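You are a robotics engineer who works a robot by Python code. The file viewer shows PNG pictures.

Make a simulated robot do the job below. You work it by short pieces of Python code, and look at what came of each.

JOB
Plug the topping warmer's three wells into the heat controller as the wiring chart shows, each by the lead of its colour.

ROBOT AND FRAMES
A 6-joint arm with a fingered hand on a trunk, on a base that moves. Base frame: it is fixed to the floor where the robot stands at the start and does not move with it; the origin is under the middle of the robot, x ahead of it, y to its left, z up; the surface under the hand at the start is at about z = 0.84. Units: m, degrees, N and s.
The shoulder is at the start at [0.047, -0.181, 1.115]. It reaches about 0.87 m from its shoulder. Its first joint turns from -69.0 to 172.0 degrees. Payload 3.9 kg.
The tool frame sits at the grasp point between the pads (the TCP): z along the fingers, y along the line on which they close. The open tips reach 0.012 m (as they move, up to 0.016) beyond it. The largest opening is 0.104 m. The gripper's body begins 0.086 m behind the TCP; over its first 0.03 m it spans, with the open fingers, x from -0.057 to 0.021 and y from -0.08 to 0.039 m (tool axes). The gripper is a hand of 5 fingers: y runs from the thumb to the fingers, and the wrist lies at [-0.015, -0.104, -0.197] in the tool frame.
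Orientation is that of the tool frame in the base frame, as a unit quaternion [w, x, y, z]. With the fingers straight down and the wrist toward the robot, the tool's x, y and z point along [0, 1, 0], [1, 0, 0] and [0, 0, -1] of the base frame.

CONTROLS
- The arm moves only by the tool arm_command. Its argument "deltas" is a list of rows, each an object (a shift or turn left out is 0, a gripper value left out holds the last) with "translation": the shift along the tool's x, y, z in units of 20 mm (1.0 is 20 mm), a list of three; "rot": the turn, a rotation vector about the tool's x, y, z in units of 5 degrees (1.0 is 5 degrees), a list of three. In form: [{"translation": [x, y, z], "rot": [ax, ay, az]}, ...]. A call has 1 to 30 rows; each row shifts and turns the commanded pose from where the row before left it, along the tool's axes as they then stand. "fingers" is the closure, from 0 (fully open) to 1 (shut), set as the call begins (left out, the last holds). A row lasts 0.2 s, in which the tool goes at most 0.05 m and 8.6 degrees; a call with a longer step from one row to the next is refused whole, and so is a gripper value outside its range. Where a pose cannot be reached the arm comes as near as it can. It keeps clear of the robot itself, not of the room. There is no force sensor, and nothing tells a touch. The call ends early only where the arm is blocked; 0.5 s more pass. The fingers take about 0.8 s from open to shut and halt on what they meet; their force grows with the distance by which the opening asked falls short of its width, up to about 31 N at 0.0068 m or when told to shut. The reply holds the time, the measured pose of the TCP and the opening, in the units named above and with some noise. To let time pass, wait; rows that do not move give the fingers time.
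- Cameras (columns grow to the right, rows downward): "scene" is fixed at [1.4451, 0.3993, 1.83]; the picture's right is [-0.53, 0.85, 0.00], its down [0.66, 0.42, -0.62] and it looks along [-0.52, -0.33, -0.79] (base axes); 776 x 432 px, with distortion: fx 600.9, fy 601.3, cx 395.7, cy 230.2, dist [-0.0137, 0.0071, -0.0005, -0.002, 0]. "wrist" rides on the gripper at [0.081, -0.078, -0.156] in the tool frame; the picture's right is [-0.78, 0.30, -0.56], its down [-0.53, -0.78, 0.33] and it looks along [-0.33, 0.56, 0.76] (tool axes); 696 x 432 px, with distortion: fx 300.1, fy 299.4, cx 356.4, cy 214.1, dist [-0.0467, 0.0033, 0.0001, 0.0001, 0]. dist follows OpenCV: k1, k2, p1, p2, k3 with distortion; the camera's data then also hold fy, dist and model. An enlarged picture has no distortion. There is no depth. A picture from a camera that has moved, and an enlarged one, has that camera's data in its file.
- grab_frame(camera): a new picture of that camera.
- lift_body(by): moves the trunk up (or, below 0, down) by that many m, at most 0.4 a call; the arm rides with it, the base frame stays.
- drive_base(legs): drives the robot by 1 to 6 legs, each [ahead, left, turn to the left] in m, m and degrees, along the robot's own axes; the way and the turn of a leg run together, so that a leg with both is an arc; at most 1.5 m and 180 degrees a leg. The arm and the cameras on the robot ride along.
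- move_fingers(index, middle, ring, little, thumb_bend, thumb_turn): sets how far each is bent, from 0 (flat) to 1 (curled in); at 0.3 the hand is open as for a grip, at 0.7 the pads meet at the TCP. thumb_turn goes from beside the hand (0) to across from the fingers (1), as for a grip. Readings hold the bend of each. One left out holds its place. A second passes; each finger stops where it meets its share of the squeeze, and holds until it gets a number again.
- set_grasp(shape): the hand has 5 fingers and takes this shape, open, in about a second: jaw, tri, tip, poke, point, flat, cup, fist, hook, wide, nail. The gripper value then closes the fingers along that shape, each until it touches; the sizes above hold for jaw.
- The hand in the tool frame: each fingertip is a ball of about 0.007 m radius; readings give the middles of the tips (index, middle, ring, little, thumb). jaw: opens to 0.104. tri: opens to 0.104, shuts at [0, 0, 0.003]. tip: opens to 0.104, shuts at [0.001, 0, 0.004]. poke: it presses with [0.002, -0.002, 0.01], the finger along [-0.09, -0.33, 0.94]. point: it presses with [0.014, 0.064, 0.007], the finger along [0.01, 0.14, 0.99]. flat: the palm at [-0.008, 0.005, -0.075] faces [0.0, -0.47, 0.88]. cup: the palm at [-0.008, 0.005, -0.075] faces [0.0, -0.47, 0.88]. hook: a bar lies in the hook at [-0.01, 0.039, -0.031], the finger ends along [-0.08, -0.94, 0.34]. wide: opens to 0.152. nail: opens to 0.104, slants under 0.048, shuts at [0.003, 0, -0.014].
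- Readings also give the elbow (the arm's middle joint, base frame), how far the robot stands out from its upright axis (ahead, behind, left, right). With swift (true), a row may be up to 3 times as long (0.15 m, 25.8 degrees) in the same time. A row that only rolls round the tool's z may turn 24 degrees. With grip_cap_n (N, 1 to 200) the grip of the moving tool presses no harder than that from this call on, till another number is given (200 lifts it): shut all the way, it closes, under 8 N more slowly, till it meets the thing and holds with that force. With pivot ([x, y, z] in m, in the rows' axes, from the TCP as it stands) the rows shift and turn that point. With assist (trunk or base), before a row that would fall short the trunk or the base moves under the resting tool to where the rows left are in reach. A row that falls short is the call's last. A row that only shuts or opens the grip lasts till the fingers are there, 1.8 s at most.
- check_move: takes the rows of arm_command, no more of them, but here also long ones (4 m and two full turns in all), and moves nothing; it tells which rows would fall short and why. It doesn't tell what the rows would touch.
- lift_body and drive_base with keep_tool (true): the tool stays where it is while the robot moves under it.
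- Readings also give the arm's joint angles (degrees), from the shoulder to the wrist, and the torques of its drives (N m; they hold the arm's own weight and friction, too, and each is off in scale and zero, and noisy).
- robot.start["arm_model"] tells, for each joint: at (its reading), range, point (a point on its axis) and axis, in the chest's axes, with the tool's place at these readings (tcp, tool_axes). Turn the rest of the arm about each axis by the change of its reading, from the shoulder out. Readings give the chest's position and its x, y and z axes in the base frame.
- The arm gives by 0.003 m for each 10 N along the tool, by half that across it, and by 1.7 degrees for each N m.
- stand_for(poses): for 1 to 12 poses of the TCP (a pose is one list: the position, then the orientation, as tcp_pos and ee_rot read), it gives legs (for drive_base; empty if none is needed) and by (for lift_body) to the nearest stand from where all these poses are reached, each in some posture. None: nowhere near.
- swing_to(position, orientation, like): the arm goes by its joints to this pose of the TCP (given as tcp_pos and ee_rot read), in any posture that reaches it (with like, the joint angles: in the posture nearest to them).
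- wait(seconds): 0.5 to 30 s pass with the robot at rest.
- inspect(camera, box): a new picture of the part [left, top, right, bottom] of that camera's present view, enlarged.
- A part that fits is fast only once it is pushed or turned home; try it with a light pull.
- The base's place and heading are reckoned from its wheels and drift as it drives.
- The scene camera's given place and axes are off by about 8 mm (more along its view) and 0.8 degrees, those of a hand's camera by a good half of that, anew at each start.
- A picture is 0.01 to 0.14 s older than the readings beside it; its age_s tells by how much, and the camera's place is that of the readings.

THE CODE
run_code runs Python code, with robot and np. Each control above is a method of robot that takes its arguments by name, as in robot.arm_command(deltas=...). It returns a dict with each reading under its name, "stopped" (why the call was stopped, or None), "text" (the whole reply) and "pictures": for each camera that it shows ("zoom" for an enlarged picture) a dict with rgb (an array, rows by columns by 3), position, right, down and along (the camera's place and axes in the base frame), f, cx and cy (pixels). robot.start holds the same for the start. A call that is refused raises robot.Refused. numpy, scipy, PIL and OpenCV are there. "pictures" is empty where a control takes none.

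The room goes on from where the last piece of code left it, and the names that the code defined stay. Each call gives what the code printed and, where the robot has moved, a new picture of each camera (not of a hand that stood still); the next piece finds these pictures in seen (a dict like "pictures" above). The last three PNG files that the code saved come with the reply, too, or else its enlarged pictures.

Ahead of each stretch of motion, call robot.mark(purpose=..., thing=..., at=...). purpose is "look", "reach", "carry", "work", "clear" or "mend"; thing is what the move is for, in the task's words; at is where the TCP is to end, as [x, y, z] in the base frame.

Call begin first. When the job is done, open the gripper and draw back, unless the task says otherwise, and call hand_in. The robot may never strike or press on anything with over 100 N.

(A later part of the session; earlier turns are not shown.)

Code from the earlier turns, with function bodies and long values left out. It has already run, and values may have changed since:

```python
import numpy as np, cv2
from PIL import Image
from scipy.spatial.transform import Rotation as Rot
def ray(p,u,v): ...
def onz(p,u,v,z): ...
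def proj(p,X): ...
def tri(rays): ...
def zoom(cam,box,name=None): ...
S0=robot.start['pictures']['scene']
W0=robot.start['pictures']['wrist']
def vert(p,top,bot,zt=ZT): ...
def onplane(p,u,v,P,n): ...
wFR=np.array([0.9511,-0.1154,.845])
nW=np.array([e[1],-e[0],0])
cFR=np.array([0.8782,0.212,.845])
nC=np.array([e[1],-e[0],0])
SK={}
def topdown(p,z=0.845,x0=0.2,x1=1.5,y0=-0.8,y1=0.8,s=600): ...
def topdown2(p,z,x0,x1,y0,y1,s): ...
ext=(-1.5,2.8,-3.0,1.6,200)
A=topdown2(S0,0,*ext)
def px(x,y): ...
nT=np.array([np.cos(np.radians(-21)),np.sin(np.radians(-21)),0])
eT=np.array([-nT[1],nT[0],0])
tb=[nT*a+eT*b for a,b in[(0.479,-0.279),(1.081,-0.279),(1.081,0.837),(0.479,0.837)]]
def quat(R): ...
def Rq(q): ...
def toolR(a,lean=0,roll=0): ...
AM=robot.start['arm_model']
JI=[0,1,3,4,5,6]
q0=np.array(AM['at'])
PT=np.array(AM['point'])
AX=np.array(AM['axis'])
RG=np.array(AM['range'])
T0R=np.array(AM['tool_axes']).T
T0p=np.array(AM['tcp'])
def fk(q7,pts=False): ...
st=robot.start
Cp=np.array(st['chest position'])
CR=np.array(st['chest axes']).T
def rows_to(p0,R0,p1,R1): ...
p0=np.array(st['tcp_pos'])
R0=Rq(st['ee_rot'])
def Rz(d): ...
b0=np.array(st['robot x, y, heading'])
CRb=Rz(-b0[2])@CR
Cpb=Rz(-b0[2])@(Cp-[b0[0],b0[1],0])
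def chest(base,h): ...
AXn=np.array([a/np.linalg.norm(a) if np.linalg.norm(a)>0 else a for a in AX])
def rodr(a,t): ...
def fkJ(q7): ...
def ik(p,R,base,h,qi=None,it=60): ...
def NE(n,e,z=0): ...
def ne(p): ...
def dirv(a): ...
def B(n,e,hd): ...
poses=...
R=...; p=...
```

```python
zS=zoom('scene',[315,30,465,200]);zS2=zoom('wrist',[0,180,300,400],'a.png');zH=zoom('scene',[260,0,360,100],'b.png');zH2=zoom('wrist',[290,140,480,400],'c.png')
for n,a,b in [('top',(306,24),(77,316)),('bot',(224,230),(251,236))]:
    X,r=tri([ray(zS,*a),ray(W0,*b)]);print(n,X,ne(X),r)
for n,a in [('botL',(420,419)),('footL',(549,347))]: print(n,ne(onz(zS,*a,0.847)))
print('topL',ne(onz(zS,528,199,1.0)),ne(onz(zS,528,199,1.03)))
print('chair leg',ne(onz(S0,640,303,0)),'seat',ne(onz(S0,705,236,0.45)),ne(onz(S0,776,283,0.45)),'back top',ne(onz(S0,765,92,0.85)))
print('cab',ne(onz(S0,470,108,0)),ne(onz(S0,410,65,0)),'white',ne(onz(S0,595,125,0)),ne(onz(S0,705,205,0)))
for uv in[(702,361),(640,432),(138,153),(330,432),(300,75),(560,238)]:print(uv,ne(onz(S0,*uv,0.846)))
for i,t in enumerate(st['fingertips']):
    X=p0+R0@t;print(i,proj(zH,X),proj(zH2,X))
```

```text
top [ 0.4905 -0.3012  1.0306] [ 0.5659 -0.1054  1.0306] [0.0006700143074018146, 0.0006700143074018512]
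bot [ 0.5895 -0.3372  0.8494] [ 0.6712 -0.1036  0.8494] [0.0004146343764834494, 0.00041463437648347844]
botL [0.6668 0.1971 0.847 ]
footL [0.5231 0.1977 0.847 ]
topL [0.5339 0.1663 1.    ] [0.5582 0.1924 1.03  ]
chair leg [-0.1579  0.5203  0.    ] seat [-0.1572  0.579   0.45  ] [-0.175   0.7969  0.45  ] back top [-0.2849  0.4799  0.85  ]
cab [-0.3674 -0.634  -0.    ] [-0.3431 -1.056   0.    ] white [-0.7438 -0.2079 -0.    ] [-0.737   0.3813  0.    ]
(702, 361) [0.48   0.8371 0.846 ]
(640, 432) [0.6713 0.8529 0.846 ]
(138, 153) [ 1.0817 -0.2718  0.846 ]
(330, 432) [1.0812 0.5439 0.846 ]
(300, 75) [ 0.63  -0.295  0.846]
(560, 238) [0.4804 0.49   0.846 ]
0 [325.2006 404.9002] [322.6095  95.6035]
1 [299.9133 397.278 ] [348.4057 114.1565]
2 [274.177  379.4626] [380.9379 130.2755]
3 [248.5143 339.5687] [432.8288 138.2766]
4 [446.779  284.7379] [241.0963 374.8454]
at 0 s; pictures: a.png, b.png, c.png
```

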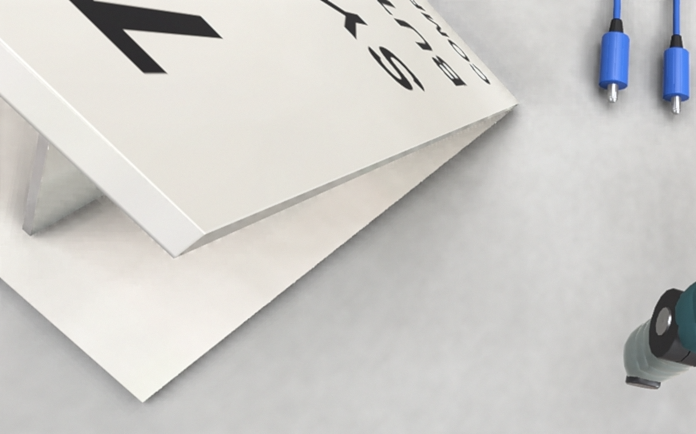

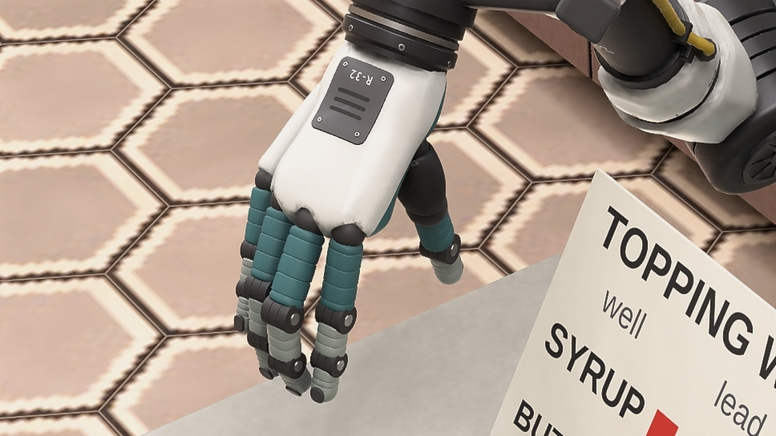

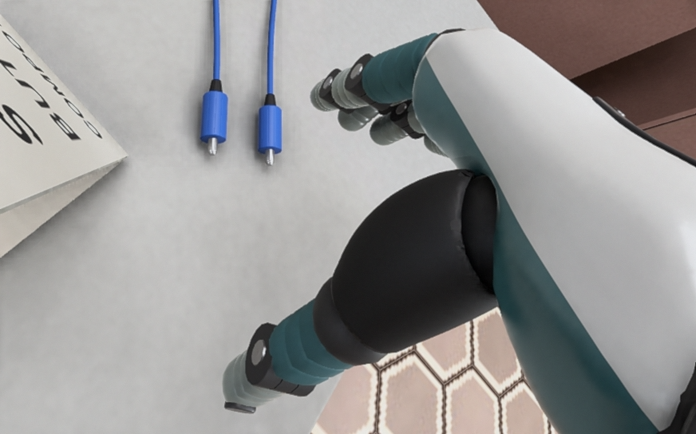

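```python
LOG=[]
def show(r):
    print({k:r[k] for k in ('stopped','time_s','tcp_pos','ee_rot','opening','bend','joint angles','robot x, y, heading','chest position') if k in r})
    if 'fingertips' in r: print('tips',r['fingertips'])
for n,a,b in [('PIP',(349,322),(357,73)),('DIP',(338,366),(328,85)),('thumbIP',(456,251),(259,351)),('MCP',(362,236),(432,45))]:
    X,r=tri([ray(zH,a[0]+2,a[1]+13),ray(zH2,*b)]);print(n,R0.T@(X-p0),r)
robot.mark(purpose='reach',thing='red lead plug',at=[0.80,0.508,0.855])
r=robot.set_grasp(shape='tip');show(r);cur=r
zH=zoom('scene',[260,0,360,100],'b.png');zH2=zoom('wrist',[290,140,480,400],'c.png')
```

```text
PIP [ 0.0158  0.0416 -0.037 ] [0.0010244322448803571, 0.0010244322448803174]
DIP [ 0.0127  0.0509 -0.0126] [0.0002006806611263718, 0.00020068066112631793]
thumbIP [ 0.0107 -0.0551 -0.0199] [0.002290007936732876, 0.0022900079367328074]
MCP [ 0.019   0.0248 -0.0804] [2.8350331296262127e-05, 2.835033129629508e-05]
{'stopped': None, 'time_s': 0.9, 'tcp_pos': [0.5696, -0.3939, 0.9379], 'ee_rot': [-0.002, 0.707, 0.707, -0.001], 'opening': 0.1033, 'bend': [0.31, 0.9, 0.92, 0.92, 0.3, 0.97], 'joint angles': [46.7, 34.2, 0.0, 103.4, 35.1, -102.6, 7.6], 'robot x, y, heading': [0.0001, -0.0016, 0.2], 'chest position': [0.0098, -0.0043, 1.1186]}
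tips [[0.0011, 0.058, 0.0031], [-0.0088, -0.0042, -0.0417], [-0.0247, -0.0078, -0.0504], [-0.0363, -0.0105, -0.0556], [-0.0001, -0.0592, 0.002]]
at 1 s; pictures: scene, wrist, b.png, c.png
```

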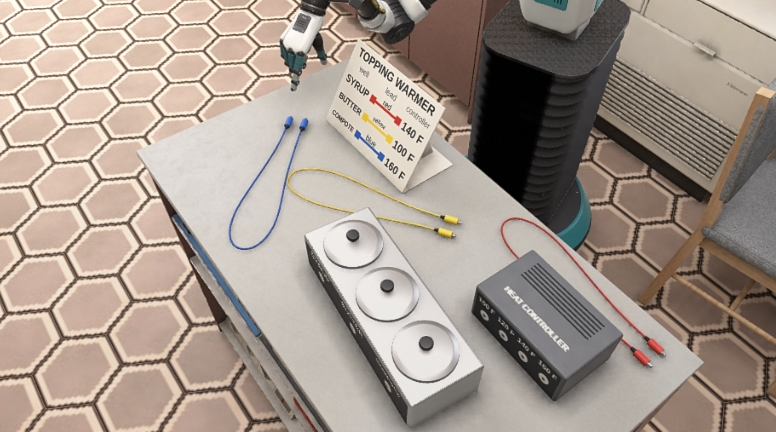

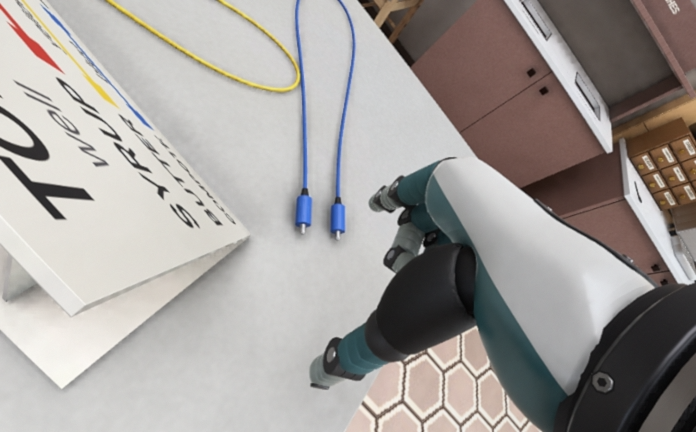

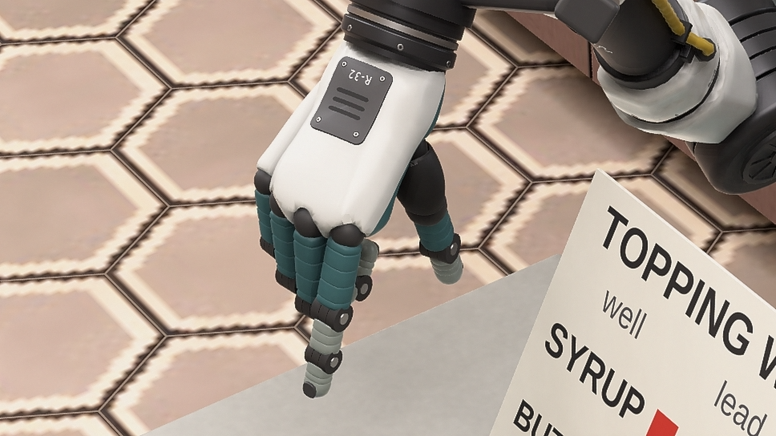

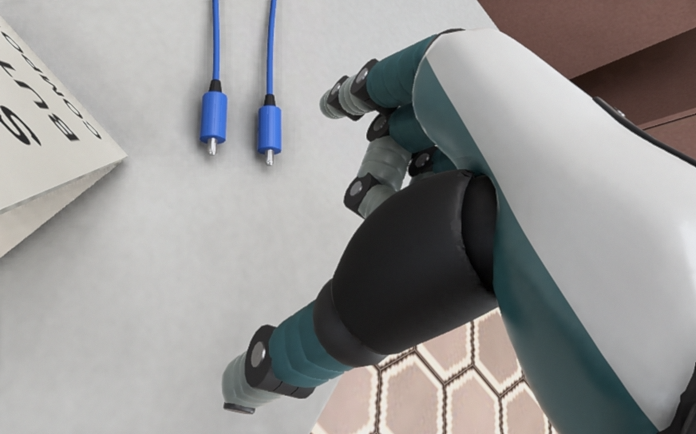

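```python
def boxd(P,o,ax,lo,hi):
    L=(np.atleast_2d(P)-o)@np.array(ax).T;d=np.maximum(np.array(lo)-L,L-np.array(hi))
    return np.linalg.norm(np.maximum(d,0),axis=1)+np.minimum(d.max(1),0)
EZ=np.array([0,0,1.]);eW=np.cross(EZ,nW);eC=np.cross(EZ,nC)
sU=(NE(.563,0,1.031)-NE(.671,0,.849));sL=np.linalg.norm(sU);sU/=sL
OBS={'table':(NE(0,0,0),[nT,eT,EZ],[.482,-.31,0],[1.085,.86,.843]),
'sign':(NE(.671,0,.849),[sU,eT,np.cross(sU,eT)],[0,-.106,-.005],[sL,.2,.005]),
'signfoot':(NE(0,0,0),[nT,eT,EZ],[.52,-.106,.84],[.67,.2,.85]),
'warmer':(wFR.copy(),[nW,eW,EZ],[-.138,-.002,0],[0,.39,.094]),
'lids':(wFR.copy(),[nW,eW,EZ],[-.122,.012,0],[-.016,.376,.103]),
'knobs':(wFR.copy(),[nW,eW,EZ],[-.082,.05,0],[-.056,.338,.126]),
'ctrl':(cFR.copy(),[nC,eC,EZ],[-.134,-.002,0],[0,.221,.092])}
HAND=np.array([[0.004,0.028,-0.035,.010],[0.002,0.022,-0.015,.008],[0.008,0.024,-0.06,.010],[0.011,0.02,-0.08,.012],[-0.012,0.028,-0.035,.010],[-0.01,0.004,-0.024,.009],[-0.029,0.024,-0.04,.010],[-0.027,0.001,-0.032,.009],[-0.044,0.018,-0.05,.009],[-0.04,-0.002,-0.041,.008],[-0.047,0.012,-0.08,.011],
[0,-0.028,-0.022,.010],[0.003,-0.035,-0.05,.014],[0.003,-0.04,-0.08,.018],[-0.035,-0.02,-0.105,.02],[0,-0.02,-0.105,.022],[-0.017,-0.055,-0.13,.04],[-0.015,-0.08,-0.165,.042],[-0.015,-0.104,-0.197,.055],[0.081,-0.078,-0.156,.025],[0.081,-0.09,-0.175,.028]])
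def clear_hand(p,R):
    W=np.array(p)+HAND[:,:3]@R.T;out=[]
    for k,o in OBS.items():
        d=boxd(W,*o)-HAND[:,3];out.append((round(float(d.min()),4),k,int(d.argmin())))
    return sorted(out)[:2]
def clear_arm(P):
    t=np.linspace(0,1,8)[:,None];W=np.vstack([P[1]+(P[2]-P[1])*t,P[2]+(P[4]-P[2])*t,P[2]]);rad=np.r_[[.055]*8,[.05]*8,.07]
    return min((round(float((boxd(W,*o)-rad).min()),3),k) for k,o in OBS.items())
def ikm(p,R,base,h):
    best=None
    for qi in (q0,[50,65,0,40,85,-85,-65],[35,-10,0,95,-50,-95,50],[20,60,0,95,90,-60,-25]):
        q,e,m,P=ik(p,R,base,h,qi,40)
        if e<1e-3 and (best is None or m>best[2]): best=(q,e,m,P)
        if best and best[2]>5:break
    return best
poses['r2']=([0.80,0.508,0.853],toolR(dirv(68),10,0));poses['r1']=([0.766,0.522,0.853],toolR(dirv(68),10,0))
poses['140']=(SK['140']+.032*nC,toolR(-nC,10,10));poses['syr']=(SK['syrup']+.032*nW,toolR(-nW,8,0));poses['but']=(SK['butter']+.032*nW,toolR(-nW,5,10))
def score(keys,base,h):
    out=[]
    for k in keys:
        b=ikm(*poses[k],base,h)
        if b is None: return None
        out.append((k,round(b[2]),clear_arm(b[3])))
    return out
import itertools,time
t=time.time();res=[]
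for e_,hd,h in itertools.product((.18,.22,.26,.3,.34),(35,45,55,65),(-.04,0,.04,.08)):
    s=score(['syr','r1','r2','140'],B(.178,e_,hd),h)
    if s: res.append((min(min(x[1],x[2][0]*500) for x in s),e_,hd,h,s))
for x in sorted(res,reverse=True)[:8]:print(x)
print(time.time()-t)
for k in poses:print(k,clear_hand(*poses[k]))
```

```text
(5.0, 0.18, 65, 0.04, [('syr', 10, (0.058, 'sign')), ('r1', 15, (0.072, 'table')), ('r2', 16, (0.05, 'table')), ('140', 61, (0.01, 'sign'))])
(0.5, 0.26, 55, 0.04, [('syr', 24, (0.062, 'sign')), ('r1', 7, (0.1, 'table')), ('r2', 12, (0.068, 'table')), ('140', 53, (0.001, 'sign'))])
(-0.5, 0.22, 55, 0.08, [('syr', 26, (0.071, 'sign')), ('r1', 8, (0.112, 'table')), ('r2', 13, (0.089, 'table')), ('140', 51, (-0.001, 'sign'))])
(-0.5, 0.18, 55, 0.08, [('syr', 30, (0.063, 'sign')), ('r1', 9, (0.12, 'table')), ('r2', 13, (0.104, 'table')), ('140', 46, (-0.001, 'sign'))])
(-2, 0.22, 45, 0.08, [('syr', 22, (0.056, 'sign')), ('r1', -2, (0.14, 'table')), ('r2', 2, (0.12, 'table')), ('140', 39, (0.016, 'sign'))])
(-2, 0.18, 45, 0.04, [('syr', 25, (0.013, 'sign')), ('r1', -2, (0.127, 'table')), ('r2', 2, (0.112, 'table')), ('140', 36, (0.01, 'sign'))])
(-3, 0.22, 45, 0.04, [('syr', 26, (0.015, 'sign')), ('r1', -3, (0.124, 'table')), ('r2', 2, (0.101, 'table')), ('140', 35, (0.015, 'sign'))])
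(-3.0, 0.18, 55, 0, [('syr', 29, (0.033, 'sign')), ('r1', 8, (0.088, 'table')), ('r2', 12, (0.066, 'table')), ('140', 39, (-0.006, 'sign'))])
5.613202095031738
r2 [(0.0101, 'ctrl', 4), (0.0171, 'table', 1)]
r1 [(0.0171, 'table', 1), (0.0458, 'ctrl', 4)]
y2 [(0.0183, 'sign', 18), (0.019, 'table', 1)]
y1 [(-0.0169, 'sign', 18), (0.0191, 'table', 1)]
140 [(-0.0005, 'warmer', 10), (0.0075, 'lids', 14)]
100 [(-0.0072, 'warmer', 16), (-0.0016, 'lids', 16)]
160 [(0.0067, 'warmer', 16), (0.0085, 'lids', 16)]
syr [(0.022, 'warmer', 12), (0.0379, 'lids', 3)]
but [(0.0189, 'warmer', 13), (0.0299, 'knobs', 19)]
com [(0.0144, 'knobs', 19), (0.021, 'warmer', 13)]
b1 [(0.0191, 'table', 1), (0.0603, 'sign', 1)]
at 1 s; pictures: none, as the robot has not moved
```

```python
# nominal wrist-camera mount from the start picture
camR0=R0.T@np.stack([W0['right'],W0['down'],W0['along']],1);camp0=R0.T@(W0['position']-p0);print(camR0.T,camp0)
def wcam(p,R):
    C=R@camR0;return dict(position=np.array(p)+R@camp0,right=C[:,0],down=C[:,1],along=C[:,2],f=W0['f'],fy=W0['fy'],cx=W0['cx'],cy=W0['cy'],dist=W0['dist'])
res=[]
for e_,hd,h,ro in itertools.product((.26,.3,.34),(50,55,60,65),(.06,.09),(0,-15)):
    poses['syr']=(SK['syrup']+.032*nW,toolR(-nW,8,ro))
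    s=score(['syr','r1','r2','140'],B(.178,e_,hd),h)
    if s: res.append((min(min(x[1],x[2][0]*300) for x in s),e_,hd,h,ro,s))
for x in sorted(res,reverse=True)[:6]:print(x)
base=B(.178,.3,58);h=.08
for yaw in(150,165,180,200):
  for lean in(0,15):
    for roll in(0,-20):
      for n_ in(.9,.95):
        p=NE(n_,.5,1.03);R=toolR(dirv(yaw),lean,roll);b=ikm(p,R,base,h)
        if b is None: continue
        c=wcam(p,R);print(yaw,lean,roll,n_,np.round(b[0][JI]),round(b[2]),clear_arm(b[3]),np.round(ne(c['position']),2),[tuple(np.round(proj(c,SK[k])).astype(int).tolist()) for k in('100','160')])
```

```text
[[-0.7772  0.2935 -0.5567]
 [-0.5337 -0.7762  0.3358]
 [-0.3335  0.558   0.7598]] [ 0.0814 -0.0785 -0.156 ]
(12.3, 0.26, 60, 0.06, -15, [('syr', 21, (0.085, 'sign')), ('r1', 13, (0.086, 'table')), ('r2', 15, (0.054, 'table')), ('140', 14, (0.041, 'knobs'))])
(6, 0.3, 55, 0.06, -15, [('syr', 24, (0.082, 'sign')), ('r1', 6, (0.11, 'table')), ('r2', 13, (0.073, 'table')), ('140', 45, (0.041, 'knobs'))])
(2.4, 0.26, 55, 0.06, 0, [('syr', 22, (0.067, 'sign')), ('r1', 7, (0.106, 'table')), ('r2', 13, (0.075, 'table')), ('140', 54, (0.008, 'sign'))])
(2.4, 0.26, 55, 0.06, -15, [('syr', 30, (0.063, 'sign')), ('r1', 7, (0.106, 'table')), ('r2', 13, (0.075, 'table')), ('140', 54, (0.008, 'sign'))])
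(0, 0.3, 50, 0.06, -15, [('syr', 23, (0.065, 'sign')), ('r1', 0, (0.13, 'table')), ('r2', 6, (0.094, 'table')), ('140', 51, (0.009, 'sign'))])
(0.0, 0.26, 50, 0.06, 0, [('syr', 30, (0.051, 'sign')), ('r1', 1, (0.122, 'table')), ('r2', 7, (0.093, 'table')), ('140', 47, (0.0, 'sign'))])
150 0 -20 0.95 [  54.   71.   55.   59. -104.  -36.] 11 (0.13, 'sign') [0.87 0.49 1.2 ] [(108, 126), (187, 2)]
150 15 0 0.95 [ 49.  79.  42.  89. -94. -40.] 21 (0.127, 'sign') [0.9  0.43 1.2 ] [(122, 220), (189, 123)]
150 15 -20 0.9 [ -7. 106.  55. 132. -79. -31.] 32 (0.176, 'sign') [0.86 0.49 1.22] [(199, 191), (246, 77)]
165 0 -20 0.95 [  64.   67.   47.   51. -109.  -56.] 6 (0.144, 'sign') [0.87 0.47 1.2 ] [(157, 89), (259, 3)]
165 15 -20 0.9 [-31. 116.  40. 157. -84. -57.] 7 (0.196, 'sign') [0.86 0.48 1.22] [(227, 163), (299, 70)]
180 0 0 0.95 [  79.   69.   28.   58. -108.  -80.] 7 (0.158, 'sign') [0.9  0.4  1.19] [(178, 122), (279, 87)]
180 0 -20 0.95 [  76.   63.   38.   40. -112.  -76.] 3 (0.163, 'sign') [0.88 0.45 1.2 ] [(211, 68), (322, 19)]
180 15 0 0.9 [  75.   69.   31.   66. -118.  -67.] -3 (0.154, 'sign') [0.89 0.41 1.2 ] [(239, 192), (322, 140)]
180 15 -20 0.9 [-49. 122.  25. 171. -95. -76.] -7 (0.201, 'sign') [0.87 0.47 1.22] [(260, 144), (350, 75)]
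200 0 0 0.9 [  46.   79.   51.   97. -110.  -79.] 5 (0.124, 'sign') [0.89 0.39 1.19] [(259, 158), (352, 148)]
200 0 -20 0.9 [  1. 103.  66. 122. -85. -76.] 30 (0.17, 'sign') [0.85 0.43 1.2 ] [(293, 108), (399, 94)]
at 1 s; pictures: none, as the robot has not moved
```

```python
from scipy.spatial.transform import Slerp
from scipy.interpolate import CubicSpline,PchipInterpolator
H0=1.1186
def state(r=None):
    r=r or cur
    return np.array(r['tcp_pos']),Rq(r['ee_rot']),list(r['robot x, y, heading']),r['chest position'][2]-H0,np.array(r['joint angles'])
def path(wps,step=0.03,astep=6.0,start=None,ease=True):
    p,R=start if start is not None else state()[:2]
    Ps=[np.array(p)]+[np.array(w[0],float) for w in wps];Rs=[R]+[w[1] for w in wps]
    sp=[w[2] if len(w)>2 else step for w in wps]
    T=[0]
    for i in range(len(wps)):
        a=np.degrees(np.linalg.norm(Rot.from_matrix(Rs[i].T@Rs[i+1]).as_rotvec()))
        T.append(T[-1]+max(np.linalg.norm(Ps[i+1]-Ps[i])/sp[i],a/astep,0.3))
    f=PchipInterpolator(T,np.array(Ps));sl=Slerp(T,Rot.from_matrix(np.array(Rs)))
    n=int(np.ceil(T[-1]))
    while True:
        ts=np.linspace(0,T[-1],n+1);out=[(f(t),sl(t).as_matrix()) for t in ts]
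        if max(np.linalg.norm(out[i+1][0]-out[i][0]) for i in range(n))<0.048:break
        n+=1
    return out
def to_rows(pp): return [rows_to(*pp[i],*pp[i+1])[0] for i in range(len(pp)-1)]
def simulate(pp,base=None,h=None,q=None,verbose=False):
    s=state();base=s[2] if base is None else base;h=s[3] if h is None else h;q=s[4] if q is None else q
    worst=[0,999,(9,''),(9,''),0]
    for i,(p,R) in enumerate(pp):
        qn,e,m,P=ik(p,R,base,h,q);ca=clear_arm(P);ch=clear_hand(p,R)[0]
        dq=np.abs(qn-q).max() if i else 0;q=qn
        worst=[max(worst[0],round(e,4)),min(worst[1],round(m)),min(worst[2],ca+(i,)),min(worst[3],ch+(i,)),max(worst[4],round(dq))]
        if verbose:print(i,np.round(ne(p),3),np.round(q[JI]),round(e,4),ca,ch)
    print('rows',len(pp)-1,'err,marg,arm,hand,dq',worst,'end q',np.round(q[JI]))
    return q
def simdrive(q,b0,b1,h,n=12):
    w=[(9,''),(9,'')];p,R,J,P=fkJ(q)
    for t in np.linspace(0,1,n):
        b=np.array(b0)*(1-t)+np.array(b1)*t;cp,cR=chest(b,h)
        w=[min(w[0],clear_arm(P@cR.T+cp)),min(w[1],clear_hand(cp+cR@p,cR@R)[0])]
    print('drive',w,'end tcp',np.round(ne(cp+cR@p),3));return cp+cR@p,cR@R
def go(pp,**kw):
    global cur
    rows=to_rows(pp)
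    while rows:
        cur=robot.arm_command(deltas=rows[:30],**kw);rows=rows[30:];kw={}
        if cur['stopped']:break
    show(cur);print('miss',np.array(cur['tcp_pos'])-pp[-1][0],np.degrees(Rot.from_matrix(Rq(cur['ee_rot'])@pp[-1][1].T).as_rotvec()))
    return cur
def rebase(p,R,bfrom,bto):
    M=Rz(bto[2]-bfrom[2]);return M@(np.array(p)-[bfrom[0],bfrom[1],0])+[bto[0],bto[1],0],M@R
hA=.06;A1=B(.178,.33,52)
p,R,b,h,q=state();p=p+[0,0,hA]
high=(np.array([0.79,0.49,1.07]),toolR(dirv(72),10,15))
hs=rebase(*high,A1,b);print(hs[0])
pp1=path([(p+[0.01,-0.01,0.065],R@Rot.from_rotvec([-0.15,0,0.2]).as_matrix()),hs],start=(p,R))
q1=simulate(pp1,b,hA,q,True);simdrive(q1,b,A1,hA)
pp=path([(poses['r2'][0]+[0,0,.06],poses['r2'][1]),poses['r2']],start=high);q2=simulate(pp,A1,hA,q1)
pp=path([(NE(.56,.79,.88),toolR(dirv(70),10,0)),(NE(.70,.82,.93),toolR(dirv(100),10,0)),(NE(.84,.70,.98),toolR(dirv(150),15,10)),(NE(.85,.65,.98),toolR(-nC,15,10)),(SK['140']+.034*nC+[0,0,.05],poses['140'][1]),poses['140']],start=poses['r2']);simulate(pp,A1,hA,q2,True)
```

```text
[ 0.5058 -0.247   1.07  ]
0 [ 0.673 -0.164  0.998] [  47.   34.  102.   35. -102.    7.] 0.0001 (0.114, 'sign') (0.0814, 'sign', 11)
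1 [ 0.681 -0.168  1.033] [  50.   34.  103.   32. -103.   11.] 0.0 (0.116, 'table') (0.099, 'sign', 11)
2 [ 0.685 -0.169  1.059] [  52.   33.  104.   28. -103.   14.] 0.0 (0.117, 'table') (0.1106, 'sign', 11)
3 [ 0.685 -0.169  1.064] [  52.   32.  106.   22. -103.   18.] 0.0 (0.113, 'table') (0.1096, 'sign', 11)
4 [ 0.683 -0.166  1.065] [  52.   28.  107.   15. -105.   21.] 0.0 (0.108, 'table') (0.1044, 'sign', 11)
5 [ 0.678 -0.16   1.067] [  52.   24.  108.    7. -106.   23.] 0.0 (0.102, 'table') (0.0963, 'sign', 11)
6 [ 0.67  -0.152  1.068] [  52.   19.  109.   -2. -108.   24.] 0.0 (0.095, 'sign') (0.0857, 'sign', 11)
7 [ 0.659 -0.141  1.068] [  52.   14.  109.  -12. -109.   26.] 0.0 (0.093, 'sign') (0.0732, 'sign', 11)
8 [ 0.646 -0.128  1.069] [  52.    8.  110.  -23. -109.   26.] 0.0 (0.099, 'sign') (0.0603, 'sign', 11)
9 [ 0.629 -0.112  1.069] [  52.    1.  110.  -34. -109.   27.] 0.0 (0.107, 'table') (0.05, 'sign', 11)
10 [ 0.61  -0.093  1.07 ] [  52.   -6.  110.  -46. -108.   29.] 0.0 (0.121, 'table') (0.0424, 'sign', 11)
11 [ 0.587 -0.073  1.07 ] [  51.  -14.  110.  -58. -106.   31.] 0.0 (0.142, 'table') (0.0407, 'sign', 11)
12 [ 0.561 -0.049  1.07 ] [  49.  -23.  109.  -69. -103.   35.] 0.0 (0.167, 'sign') (0.0489, 'sign', 11)
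rows 12 err,marg,arm,hand,dq [np.float64(0.0001), 0, (0.093, 'sign', 7), (0.0407, 'sign', 11, 11), 12] end q [  49.  -23.  109.  -69. -103.   35.]
drive [(0.136, 'table'), (0.0401, 'sign', 11)] end tcp [0.562 0.741 1.07 ]
Traceback (most recent call last):
  File "code12", line 56, in <module>
    pp=path([(poses['r2'][0]+[0,0,.06],poses['r2'][1]),poses['r2']],start=high);q2=simulate(pp,A1,hA,q1)
  File "code12", line 15, in path
    T.append(T[-1]+max(np.linalg.norm(Ps[i+1]-Ps[i])/sp[i],a/astep,0.3))
                                      ~~~~~~~^~~~~~
ValueError: operands could not be broadcast together with shapes (6,) (3,)
at 1 s; pictures: none, as the robot has not moved
```

```python
poses={k:(np.array(v[0],float),v[1]) for k,v in poses.items()}
A1=B(.178,.33,54)
high=(NE(.63,.76,1.07),toolR(dirv(78),10,12))
hs=rebase(*high,A1,b);print(hs[0])
pp1=path([(p+[0.0,-0.0,0.06],R@Rot.from_rotvec([-0.08,0,0.3]).as_matrix()),hs],start=(p,R))
q1=simulate(pp1,b,hA,q);simdrive(q1,b,A1,hA)
pp=path([(poses['r2'][0]+[0,0,.06],poses['r2'][1]),poses['r2']],start=high);q2=simulate(pp,A1,hA,q1)
pp=path([(NE(.56,.79,.88),toolR(dirv(70),10,0)),(NE(.70,.82,.93),toolR(dirv(100),10,0)),(NE(.84,.70,.98),toolR(dirv(150),15,10)),(NE(.85,.65,.98),toolR(-nC,15,10)),(SK['140']+.034*nC+[0,0,.05],poses['140'][1]),poses['140']],start=poses['r2']);simulate(pp,A1,hA,q2,True)
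```

```text
[ 0.5336 -0.325   1.07  ]
rows 12 err,marg,arm,hand,dq [np.float64(0.0001), 2, (0.091, 'sign', 8), (0.0463, 'sign', 11, 12), 8] end q [  53.   -2.  108.  -45. -111.   36.]
drive [(0.062, 'table'), (0.0463, 'sign', 11)] end tcp [0.63 0.76 1.07]
rows 8 err,marg,arm,hand,dq [0, 4, (0.065, 'table', 0), (0.0101, 'ctrl', 4, 7), 4] end q [ 29. -11. 101. -45. -99.  65.]
0 [0.565 0.761 0.853] [ 29. -11. 101. -45. -99.  65.] 0.0 (0.079, 'table') (0.0101, 'ctrl', 4)
1 [0.559 0.786 0.874] [  34.  -13.   97.  -46. -100.   63.] 0.0 (0.084, 'table') (0.0221, 'ctrl', 6)
2 [0.568 0.792 0.888] [  36.  -11.   98.  -43. -100.   59.] 0.0 (0.073, 'table') (0.0135, 'ctrl', 8)
3 [0.592 0.799 0.9  ] [  38.   -6.   99.  -35. -100.   54.] 0.0 (0.046, 'table') (0.0086, 'ctrl', 8)
4 [0.624 0.807 0.91 ] [  40.    1.   98.  -25. -100.   50.] 0.0 (0.018, 'table') (0.0206, 'ctrl', 9)
5 [0.659 0.815 0.918] [ 42.   8.  96. -15. -98.  47.] 0.0 (0.008, 'table') (0.0317, 'ctrl', 9)
6 [0.688 0.819 0.926] [ 44.  14.  94.  -6. -96.  43.] 0.0 (0.018, 'table') (0.0409, 'ctrl', 9)
7 [0.707 0.819 0.933] [ 44.  19.  93.   2. -94.  39.] 0.0 (0.018, 'ctrl') (0.046, 'ctrl', 9)
8 [0.725 0.815 0.941] [ 44.  24.  94.  11. -92.  36.] 0.0 (-0.003, 'ctrl') (0.0487, 'ctrl', 9)
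9 [0.743 0.808 0.949] [ 43.  30.  94.  20. -89.  33.] 0.0 (-0.009, 'ctrl') (0.0496, 'ctrl', 11)
10 [0.761 0.797 0.956] [ 42.  37.  94.  31. -85.  29.] 0.0 (0.008, 'ctrl') (0.0441, 'ctrl', 11)
11 [0.779 0.783 0.963] [ 40.  44.  93.  41. -81.  24.] 0.0 (0.038, 'ctrl') (0.0451, 'ctrl', 11)
12 [0.796 0.768 0.969] [ 38.  50.  91.  52. -76.  19.] 0.0 (0.071, 'ctrl') (0.0559, 'ctrl', 11)
13 [0.811 0.75  0.974] [ 37.  57.  89.  64. -72.  11.] 0.0001 (0.097, 'ctrl') (0.0716, 'ctrl', 11)
14 [0.825 0.73  0.978] [ 35.  62.  86.  75. -69.   2.] 0.0 (0.095, 'sign') (0.0755, 'warmer', 11)
15 [0.836 0.709 0.98 ] [ 33.  67.  82.  86. -68.  -8.] 0.0 (0.09, 'sign') (0.0606, 'warmer', 11)
16 [0.846 0.682 0.98 ] [ 31.  72.  78.  97. -69. -18.] 0.0 (0.089, 'sign') (0.0465, 'lids', 11)
17 [0.851 0.651 0.98 ] [ 27.  77.  74. 107. -70. -28.] 0.0001 (0.09, 'sign') (0.0381, 'lids', 11)
18 [0.835 0.648 0.974] [ 13.  87.  80. 121. -58. -31.] 0.0 (0.104, 'sign') (0.0334, 'lids', 11)
19 [0.804 0.646 0.955] [-11. 106.  83. 151. -37. -45.] 0.0245 (0.108, 'knobs') (0.0313, 'warmer', 11)
20 [0.78  0.645 0.931] [-14. 106.  89. 148. -29. -43.] 0.0368 (0.091, 'knobs') (0.018, 'warmer', 9)
21 [0.777 0.645 0.906] [-17. 105.  91. 148. -24. -44.] 0.0394 (0.073, 'knobs') (0.0046, 'warmer', 9)
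22 [0.776 0.645 0.875] [-23. 106.  87. 167. -24. -63.] 0.0273 (0.046, 'knobs') (-0.0005, 'warmer', 10)
rows 22 err,marg,arm,hand,dq [np.float64(0.0394), -3, (-0.009, 'ctrl', 9), (-0.0005, 'warmer', 10, 22), 30] end q [-23. 106.  87. 167. -24. -63.]
at 1 s; pictures: none, as the robot has not moved
```

```python
import pickle,os
VIEWS={}
def readavg(n=8):
    P=[];Q=[];T=[]
    for i in range(n):
        r=robot.grab_frame(camera='wrist')
        w=r['pictures']['wrist'];P.append(w['position']);Q.append(np.stack([w['right'],w['down'],w['along']],1))
    return np.array(P),Q,r
r=robot.grab_frame(camera='wrist');print(r.keys());P,Q,_=readavg();print(P.std(0),P[:3])
def mosaic(cam,k=3):
    # full view at k times the size, stitched from enlargements; undistorted pinhole
    full=robot.grab_frame(camera=cam)['pictures'][cam];H,W=full['rgb'].shape[:2]
    f=full['f']*k;cx=(full['cx']+.5)*k-.5;cy=(full['cy']+.5)*k-.5
    acc=np.zeros((H*k,W*k,3),np.float32);wt=np.zeros((H*k,W*k),np.float32);zs=[]
    n=k+1;w=W//k;hh=H//k
    for i in range(n):
        for j in range(n):
            l=int(round((W-w)*i/(n-1)));t=int(round((H-hh)*j/(n-1)));zs.append(zoom(cam,[l,t,l+w,t+hh]))
    return full,zs
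t=time.time();full,zs=mosaic('wrist');print(time.time()-t)
for z in zs[:3]:print({k:v for k,v in z.items() if k!='rgb'},z['rgb'].shape)
```

```text
dict_keys(['stopped', 'text', 'taken', 'pictures'])
[0. 0. 0.] [[ 0.493  -0.3122  1.0939]
 [ 0.493  -0.3122  1.0939]
 [ 0.493  -0.3122  1.0939]]
9.417512655258179
{'position': array([ 0.493 , -0.3122,  1.0939]), 'right': array([ 0.2953, -0.7774,  0.5554]), 'down': array([-0.7776, -0.5333, -0.333 ]), 'along': array([ 0.5551, -0.3336, -0.7619]), 'f': 783.6, 'cx': 1024.3, 'cy': 618.2, 'age_s': 0.025} (434, 696, 3)
{'position': array([ 0.493 , -0.3122,  1.0939]), 'right': array([ 0.2953, -0.7774,  0.5554]), 'down': array([-0.7776, -0.5333, -0.333 ]), 'along': array([ 0.5551, -0.3336, -0.7619]), 'f': 804.1, 'cx': 1032.1, 'cy': 351.2, 'age_s': 0.025} (434, 696, 3)
{'position': array([ 0.493 , -0.3122,  1.0939]), 'right': array([ 0.2953, -0.7774,  0.5554]), 'down': array([-0.7776, -0.5333, -0.333 ]), 'along': array([ 0.5551, -0.3336, -0.7619]), 'f': 803.5, 'cx': 1031.8, 'cy': 72.1, 'age_s': 0.025} (434, 696, 3)
at 1 s; pictures: 059_zoom.png, 060_zoom.png, 061_zoom.png
```

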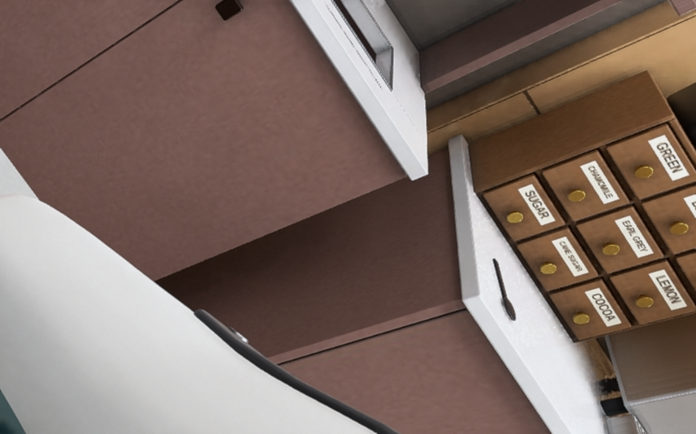

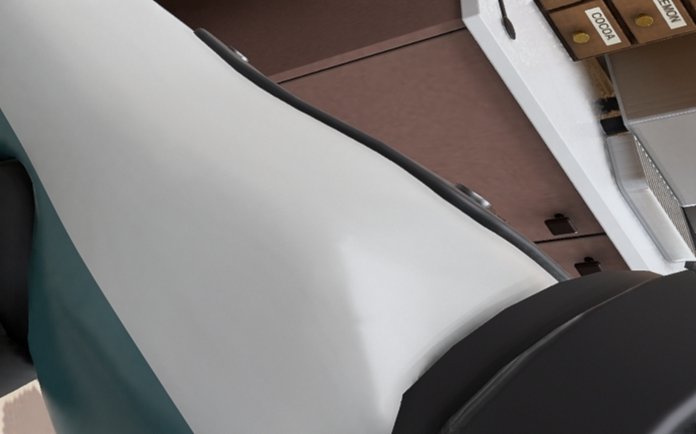

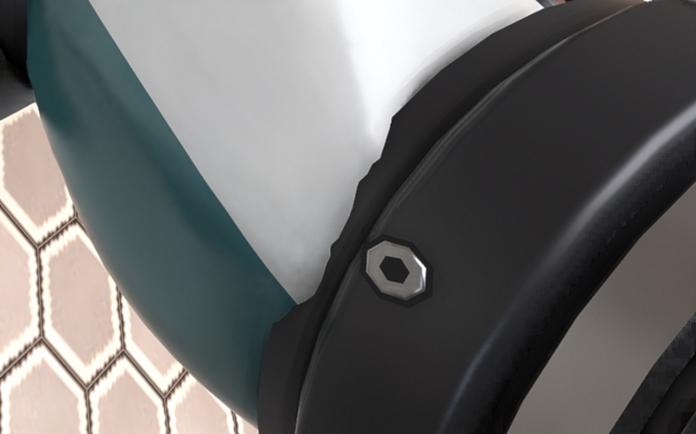

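```python
def mosaic(cam,k=4,box=None):
    full=robot.grab_frame(camera=cam)['pictures'][cam];H,W=full['rgb'].shape[:2]
    l0,t0,r0,b0_=box or (0,0,W,H)
    K=np.array([[full['f'],0,full['cx']],[0,full['fy'],full['cy']],[0,0,1]])
    c=cv2.undistortPoints(np.array([[[l0,t0]],[[r0,t0]],[[l0,b0_]],[[r0,b0_]]],float),K,np.array(full['dist'],float))[:,0]
    f=full['f']*k;cx=-c[:,0].min()*f;cy=-c[:,1].min()*f;WW=int(c[:,0].max()*f+cx);HH=int(c[:,1].max()*f+cy)
    acc=np.zeros((HH,WW,3),np.float32);wt=np.zeros((HH,WW),np.float32)
    w=min(int(W/k),r0-l0);hh=min(int(H/k),b0_-t0)
    for l in np.linspace(l0,r0-w,int(np.ceil((r0-l0-w)/(w*.92)))+1):
        for t in np.linspace(t0,b0_-hh,int(np.ceil((b0_-t0-hh)/(hh*.92)))+1):
            z=zoom(cam,[round(l),round(t),round(l)+w,round(t)+hh]);s=f/z['f']
            M=np.array([[s,0,cx-s*z['cx']],[0,s,cy-s*z['cy']]]);zh,zw=z['rgb'].shape[:2]
            m=np.minimum(np.minimum(np.arange(zh),np.arange(zh)[::-1])[:,None],np.minimum(np.arange(zw),np.arange(zw)[::-1])[None]).astype(np.float32);m=np.clip(m-1,0,25)
            m=cv2.warpAffine(m,M,(WW,HH));acc+=cv2.warpAffine(z['rgb'].astype(np.float32),M,(WW,HH),flags=cv2.INTER_CUBIC)*m[...,None];wt+=m
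    img=np.clip(acc/np.maximum(wt,1e-3)[...,None],0,255).astype(np.uint8)
    return dict(rgb=img,position=full['position'],right=full['right'],down=full['down'],along=full['along'],f=f,cx=cx,cy=cy,full=full,reading={k_:v for k_,v in cur.items() if k_ not in('pictures','text')})
def save(img,name,s=None):
    if isinstance(img,dict):img=img['rgb']
    if s: img=cv2.resize(img,None,fx=s,fy=s,interpolation=cv2.INTER_AREA if s<1 else cv2.INTER_CUBIC)
    Image.fromarray(img).save(name)
t=time.time()
VIEWS['s0']=mosaic('scene',6,(270,30,690,432));VIEWS['w0']=mosaic('wrist',3,(0,0,440,432));print(time.time()-t,VIEWS['s0']['rgb'].shape)
hA=.10
robot.mark(purpose='reach',thing='red lead plug',at=[0.80,0.508,0.853])
cur=robot.lift_body(by=hA);show(cur);print(cur['chest axes'])
p,R,b,h,q=state()
high=(NE(.63,.76,1.075),toolR(dirv(78),10,12));hs=rebase(*high,A1,b)
pp1=path([(p+[0.0,0.0,0.03],R@Rot.from_rotvec([-0.05,0,0.3]).as_matrix()),hs],astep=7.5)
q1=simulate(pp1);simdrive(q1,b,A1,h)
```

```text
66.31733250617981 (2424, 2533, 3)
{'stopped': None, 'time_s': 2.7, 'tcp_pos': [0.5683, -0.3931, 1.0364], 'ee_rot': [-0.001, 0.707, 0.707, -0.003], 'opening': 0.1038, 'bend': [0.3, 0.93, 0.95, 0.96, 0.3, 0.97], 'joint angles': [44.7, 29.7, 0.0, 96.6, 30.0, -100.8, 3.1], 'robot x, y, heading': [0.0001, -0.0016, 0.2], 'chest position': [-0.0148, -0.0038, 1.2203]}
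tips [[0.0003, 0.0571, 0.0022], [-0.0084, -0.0033, -0.0467], [-0.0255, -0.0068, -0.0554], [-0.0362, -0.0087, -0.0615], [-0.0003, -0.0609, 0.0024]]
[[0.9988, 0.0002, -0.0486], [0.0, 1.0, 0.0033], [0.0486, -0.0033, 0.9988]]
rows 9 err,marg,arm,hand,dq [0, 6, (0.107, 'sign', 6), (0.0509, 'sign', 11, 9), 10] end q [  47.   -3.  109.  -44. -108.   40.]
drive [(0.078, 'sign'), (0.0509, 'sign', 11)] end tcp [0.63  0.76  1.075]
at 3 s; pictures: scene, wrist, 093_zoom.png, 094_zoom.png, 095_zoom.png
```

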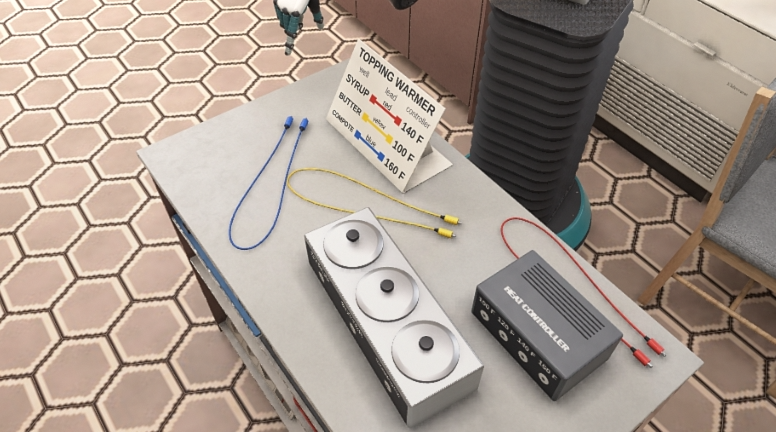

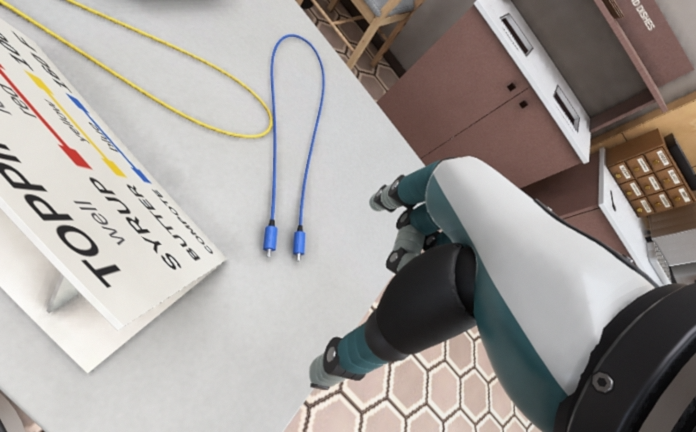

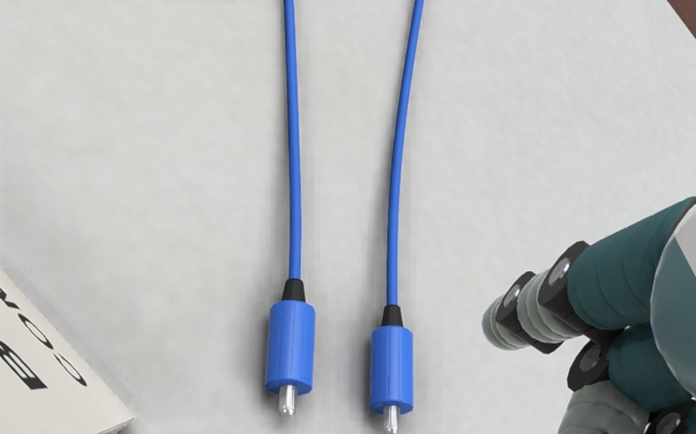

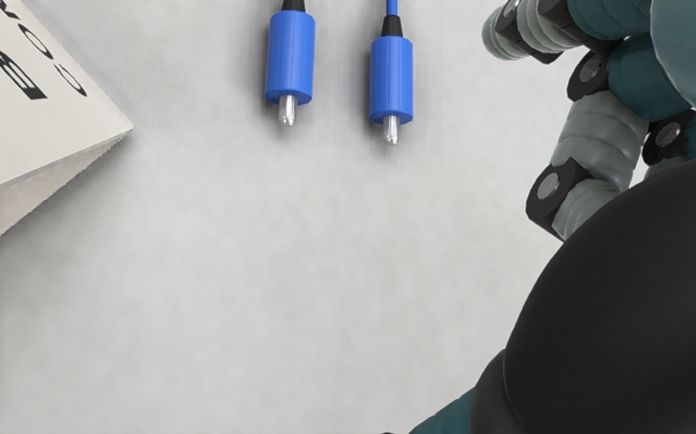

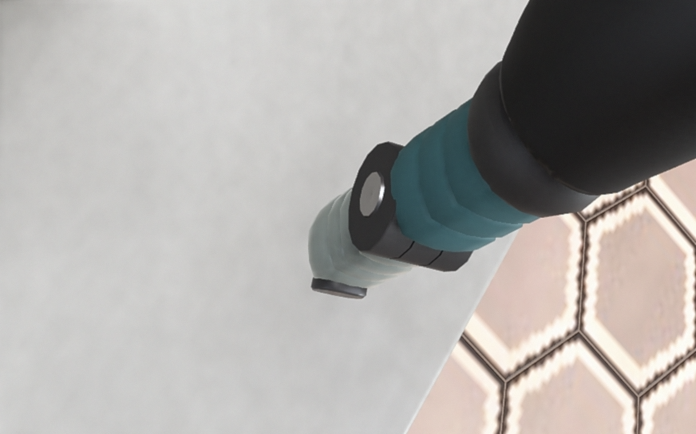

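```python
def chest(base,h):
    pit=max(8.24-53.7*h,0);x=0.0099-0.243*min(h,.153)
    return Rz(base[2])@np.array([x,-0.0026,H0+h])+[base[0],base[1],0],Rz(base[2])@Rot.from_euler('x',0.19,degrees=True).as_matrix()@Rot.from_euler('y',pit,degrees=True).as_matrix()
VIEWS['w1']=mosaic('wrist',3,(0,0,440,400))
q1=simulate(pp1);simdrive(q1,b,A1,h)
pp=path([(poses['r2'][0]+[0,0,.06],poses['r2'][1]),poses['r2']],start=high);q2=simulate(pp,A1,h,q1)
go(pp1,fingers=0.70)
VIEWS['w2']=mosaic('wrist',3,(0,0,440,432))
save(VIEWS['w2'],'a.png',.6)
```

```text
rows 9 err,marg,arm,hand,dq [0, 9, (0.117, 'sign', 6), (0.0509, 'sign', 11, 9), 10] end q [  44.   -2.  103.  -43. -105.   42.]
drive [(0.086, 'sign'), (0.0509, 'sign', 11)] end tcp [0.63  0.76  1.075]
rows 8 err,marg,arm,hand,dq [0, 10, (0.093, 'table', 8), (0.0101, 'ctrl', 4, 7), 4] end q [ 23. -10.  92. -43. -92.  72.]
{'stopped': None, 'time_s': 5.8, 'tcp_pos': [0.5337, -0.3248, 1.0793], 'ee_rot': [0.08, 0.967, 0.216, 0.111], 'opening': 0.0311, 'bend': [0.58, 0.93, 0.95, 0.96, 0.57, 1.0], 'joint angles': [44.0, -2.9, 0.0, 103.9, -43.5, -105.7, 42.0], 'robot x, y, heading': [0.0001, -0.0016, 0.2], 'chest position': [-0.0144, -0.0032, 1.2205]}
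tips [[0.0002, 0.0229, 0.0044], [-0.0084, -0.0033, -0.0467], [-0.0255, -0.0068, -0.0554], [-0.0362, -0.0082, -0.0616], [0.0, -0.0242, 0.0026]]
miss [0.0001 0.0002 0.0043] [ 0.5226 -0.4024  0.0176]
at 6 s; pictures: scene, wrist, a.png
```

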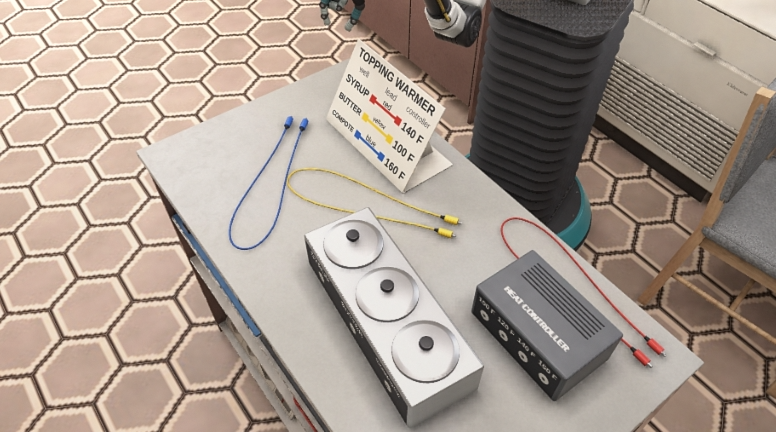

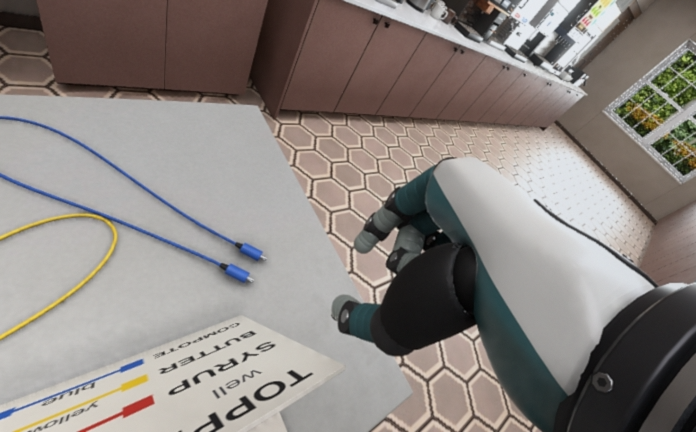

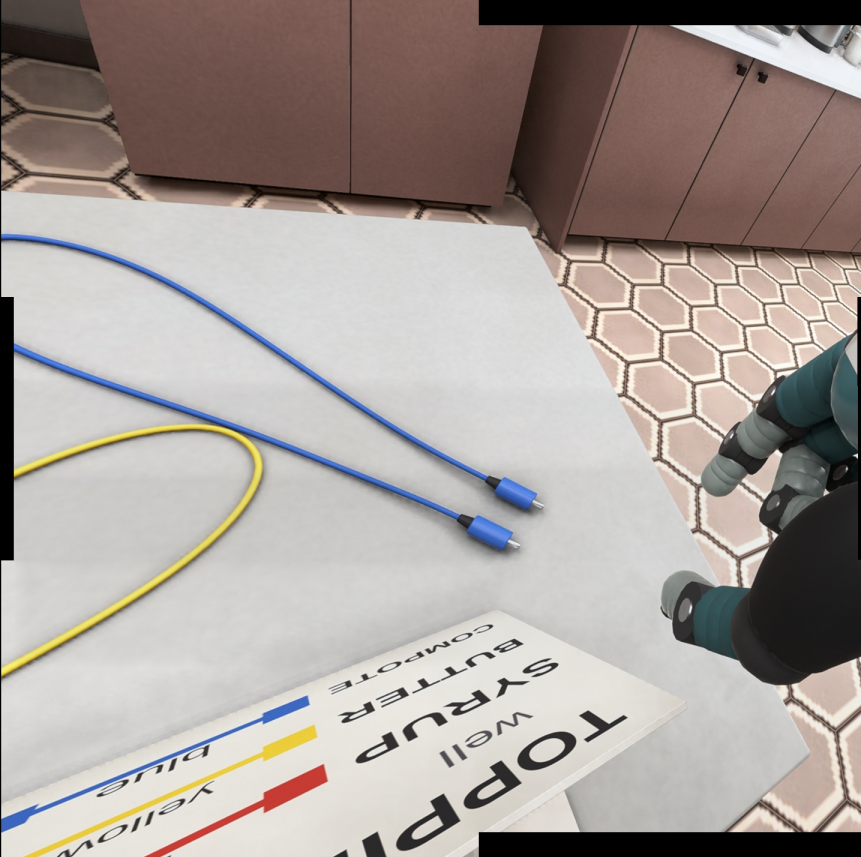

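```python
v=VIEWS['w2']
for uv in[(134,175),(502,205),(565,249),(855,252)]:print('floor',ne(onz(v,uv[0]/.6,uv[1]/.6,0)))
for uv in[(0,191),(527,227),(809,752),(720,828)]:print('table',ne(onz(v,uv[0]/.6,uv[1]/.6,0.843)))
def arc(bt,frac=1.0):
    b=state()[2];th=bt[2]-b[2];d=Rz(-b[2])@np.r_[np.array(bt[:2])-b[:2],0]
    k=1 if abs(th)<1e-3 else np.radians(th/2)/np.sin(np.radians(th/2))
    v=Rz(-th/2)@d*k
    return [float(v[0]*frac),float(v[1]*frac),float(th*frac)]
leg=arc(A1);print(leg)
for f in np.linspace(0,1,6):
    th=leg[2]*f;k=1 if f==0 else np.sin(np.radians(th/2))/np.radians(th/2)
    print(f,ne(Rz(th/2)@np.r_[leg[:2],0]*f*k),ne(np.r_[leg[:2],0]*f))
```

```text
floor [2.2502 0.1442 0.    ]
floor [ 2.296 -0.799  0.   ]
floor [ 2.076  -0.9611  0.    ]
floor [ 2.223  -2.9358  0.    ]
table [1.0654 0.1135 0.843 ]
table [ 1.0771 -0.2647  0.843 ]
table [ 0.4886 -0.2782  0.843 ]
table [ 0.4876 -0.1871  0.843 ]
[0.3789041865055301, 0.09273673491679707, 53.8]
0.0 [0. 0. 0.] [0. 0. 0.]
0.2 [0.0596 0.0502 0.    ] [0.0641 0.0445 0.    ]
0.4 [0.1087 0.1107 0.    ] [0.1282 0.0889 0.    ]
0.6000000000000001 [0.1457 0.1792 0.    ] [0.1923 0.1334 0.    ]
0.8 [0.1692 0.2535 0.    ] [0.2564 0.1779 0.    ]
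1.0 [0.1785 0.3308 0.    ] [0.3205 0.2224 0.    ]
at 6 s; pictures: none, as the robot has not moved
```

```python
cur=robot.drive_base(legs=[arc(A1,0.55)]);show(cur);print(ne(np.r_[state()[2][:2],0]))
VIEWS['w3']=mosaic('wrist',4,(0,0,440,432));save(VIEWS['w3'],'a.png',.5)
```

```text
{'stopped': None, 'time_s': 8.3, 'tcp_pos': [0.8118, 0.0902, 1.077], 'ee_rot': [0.049, 0.878, 0.459, 0.126], 'opening': 0.0311, 'bend': [0.58, 0.93, 0.95, 0.96, 0.57, 1.0], 'joint angles': [44.1, -2.9, 0.0, 103.8, -43.6, -105.7, 42.1], 'robot x, y, heading': [0.1881, 0.1047, 30.1], 'chest position': [0.1755, 0.0945, 1.222]}
tips [[0.0002, 0.0229, 0.0044], [-0.0084, -0.0033, -0.0467], [-0.0255, -0.0068, -0.0554], [-0.0362, -0.0082, -0.0616], [0.0, -0.0242, 0.0026]]
[0.1381 0.1652 0.    ]
at 8 s; pictures: scene, wrist, a.png
```

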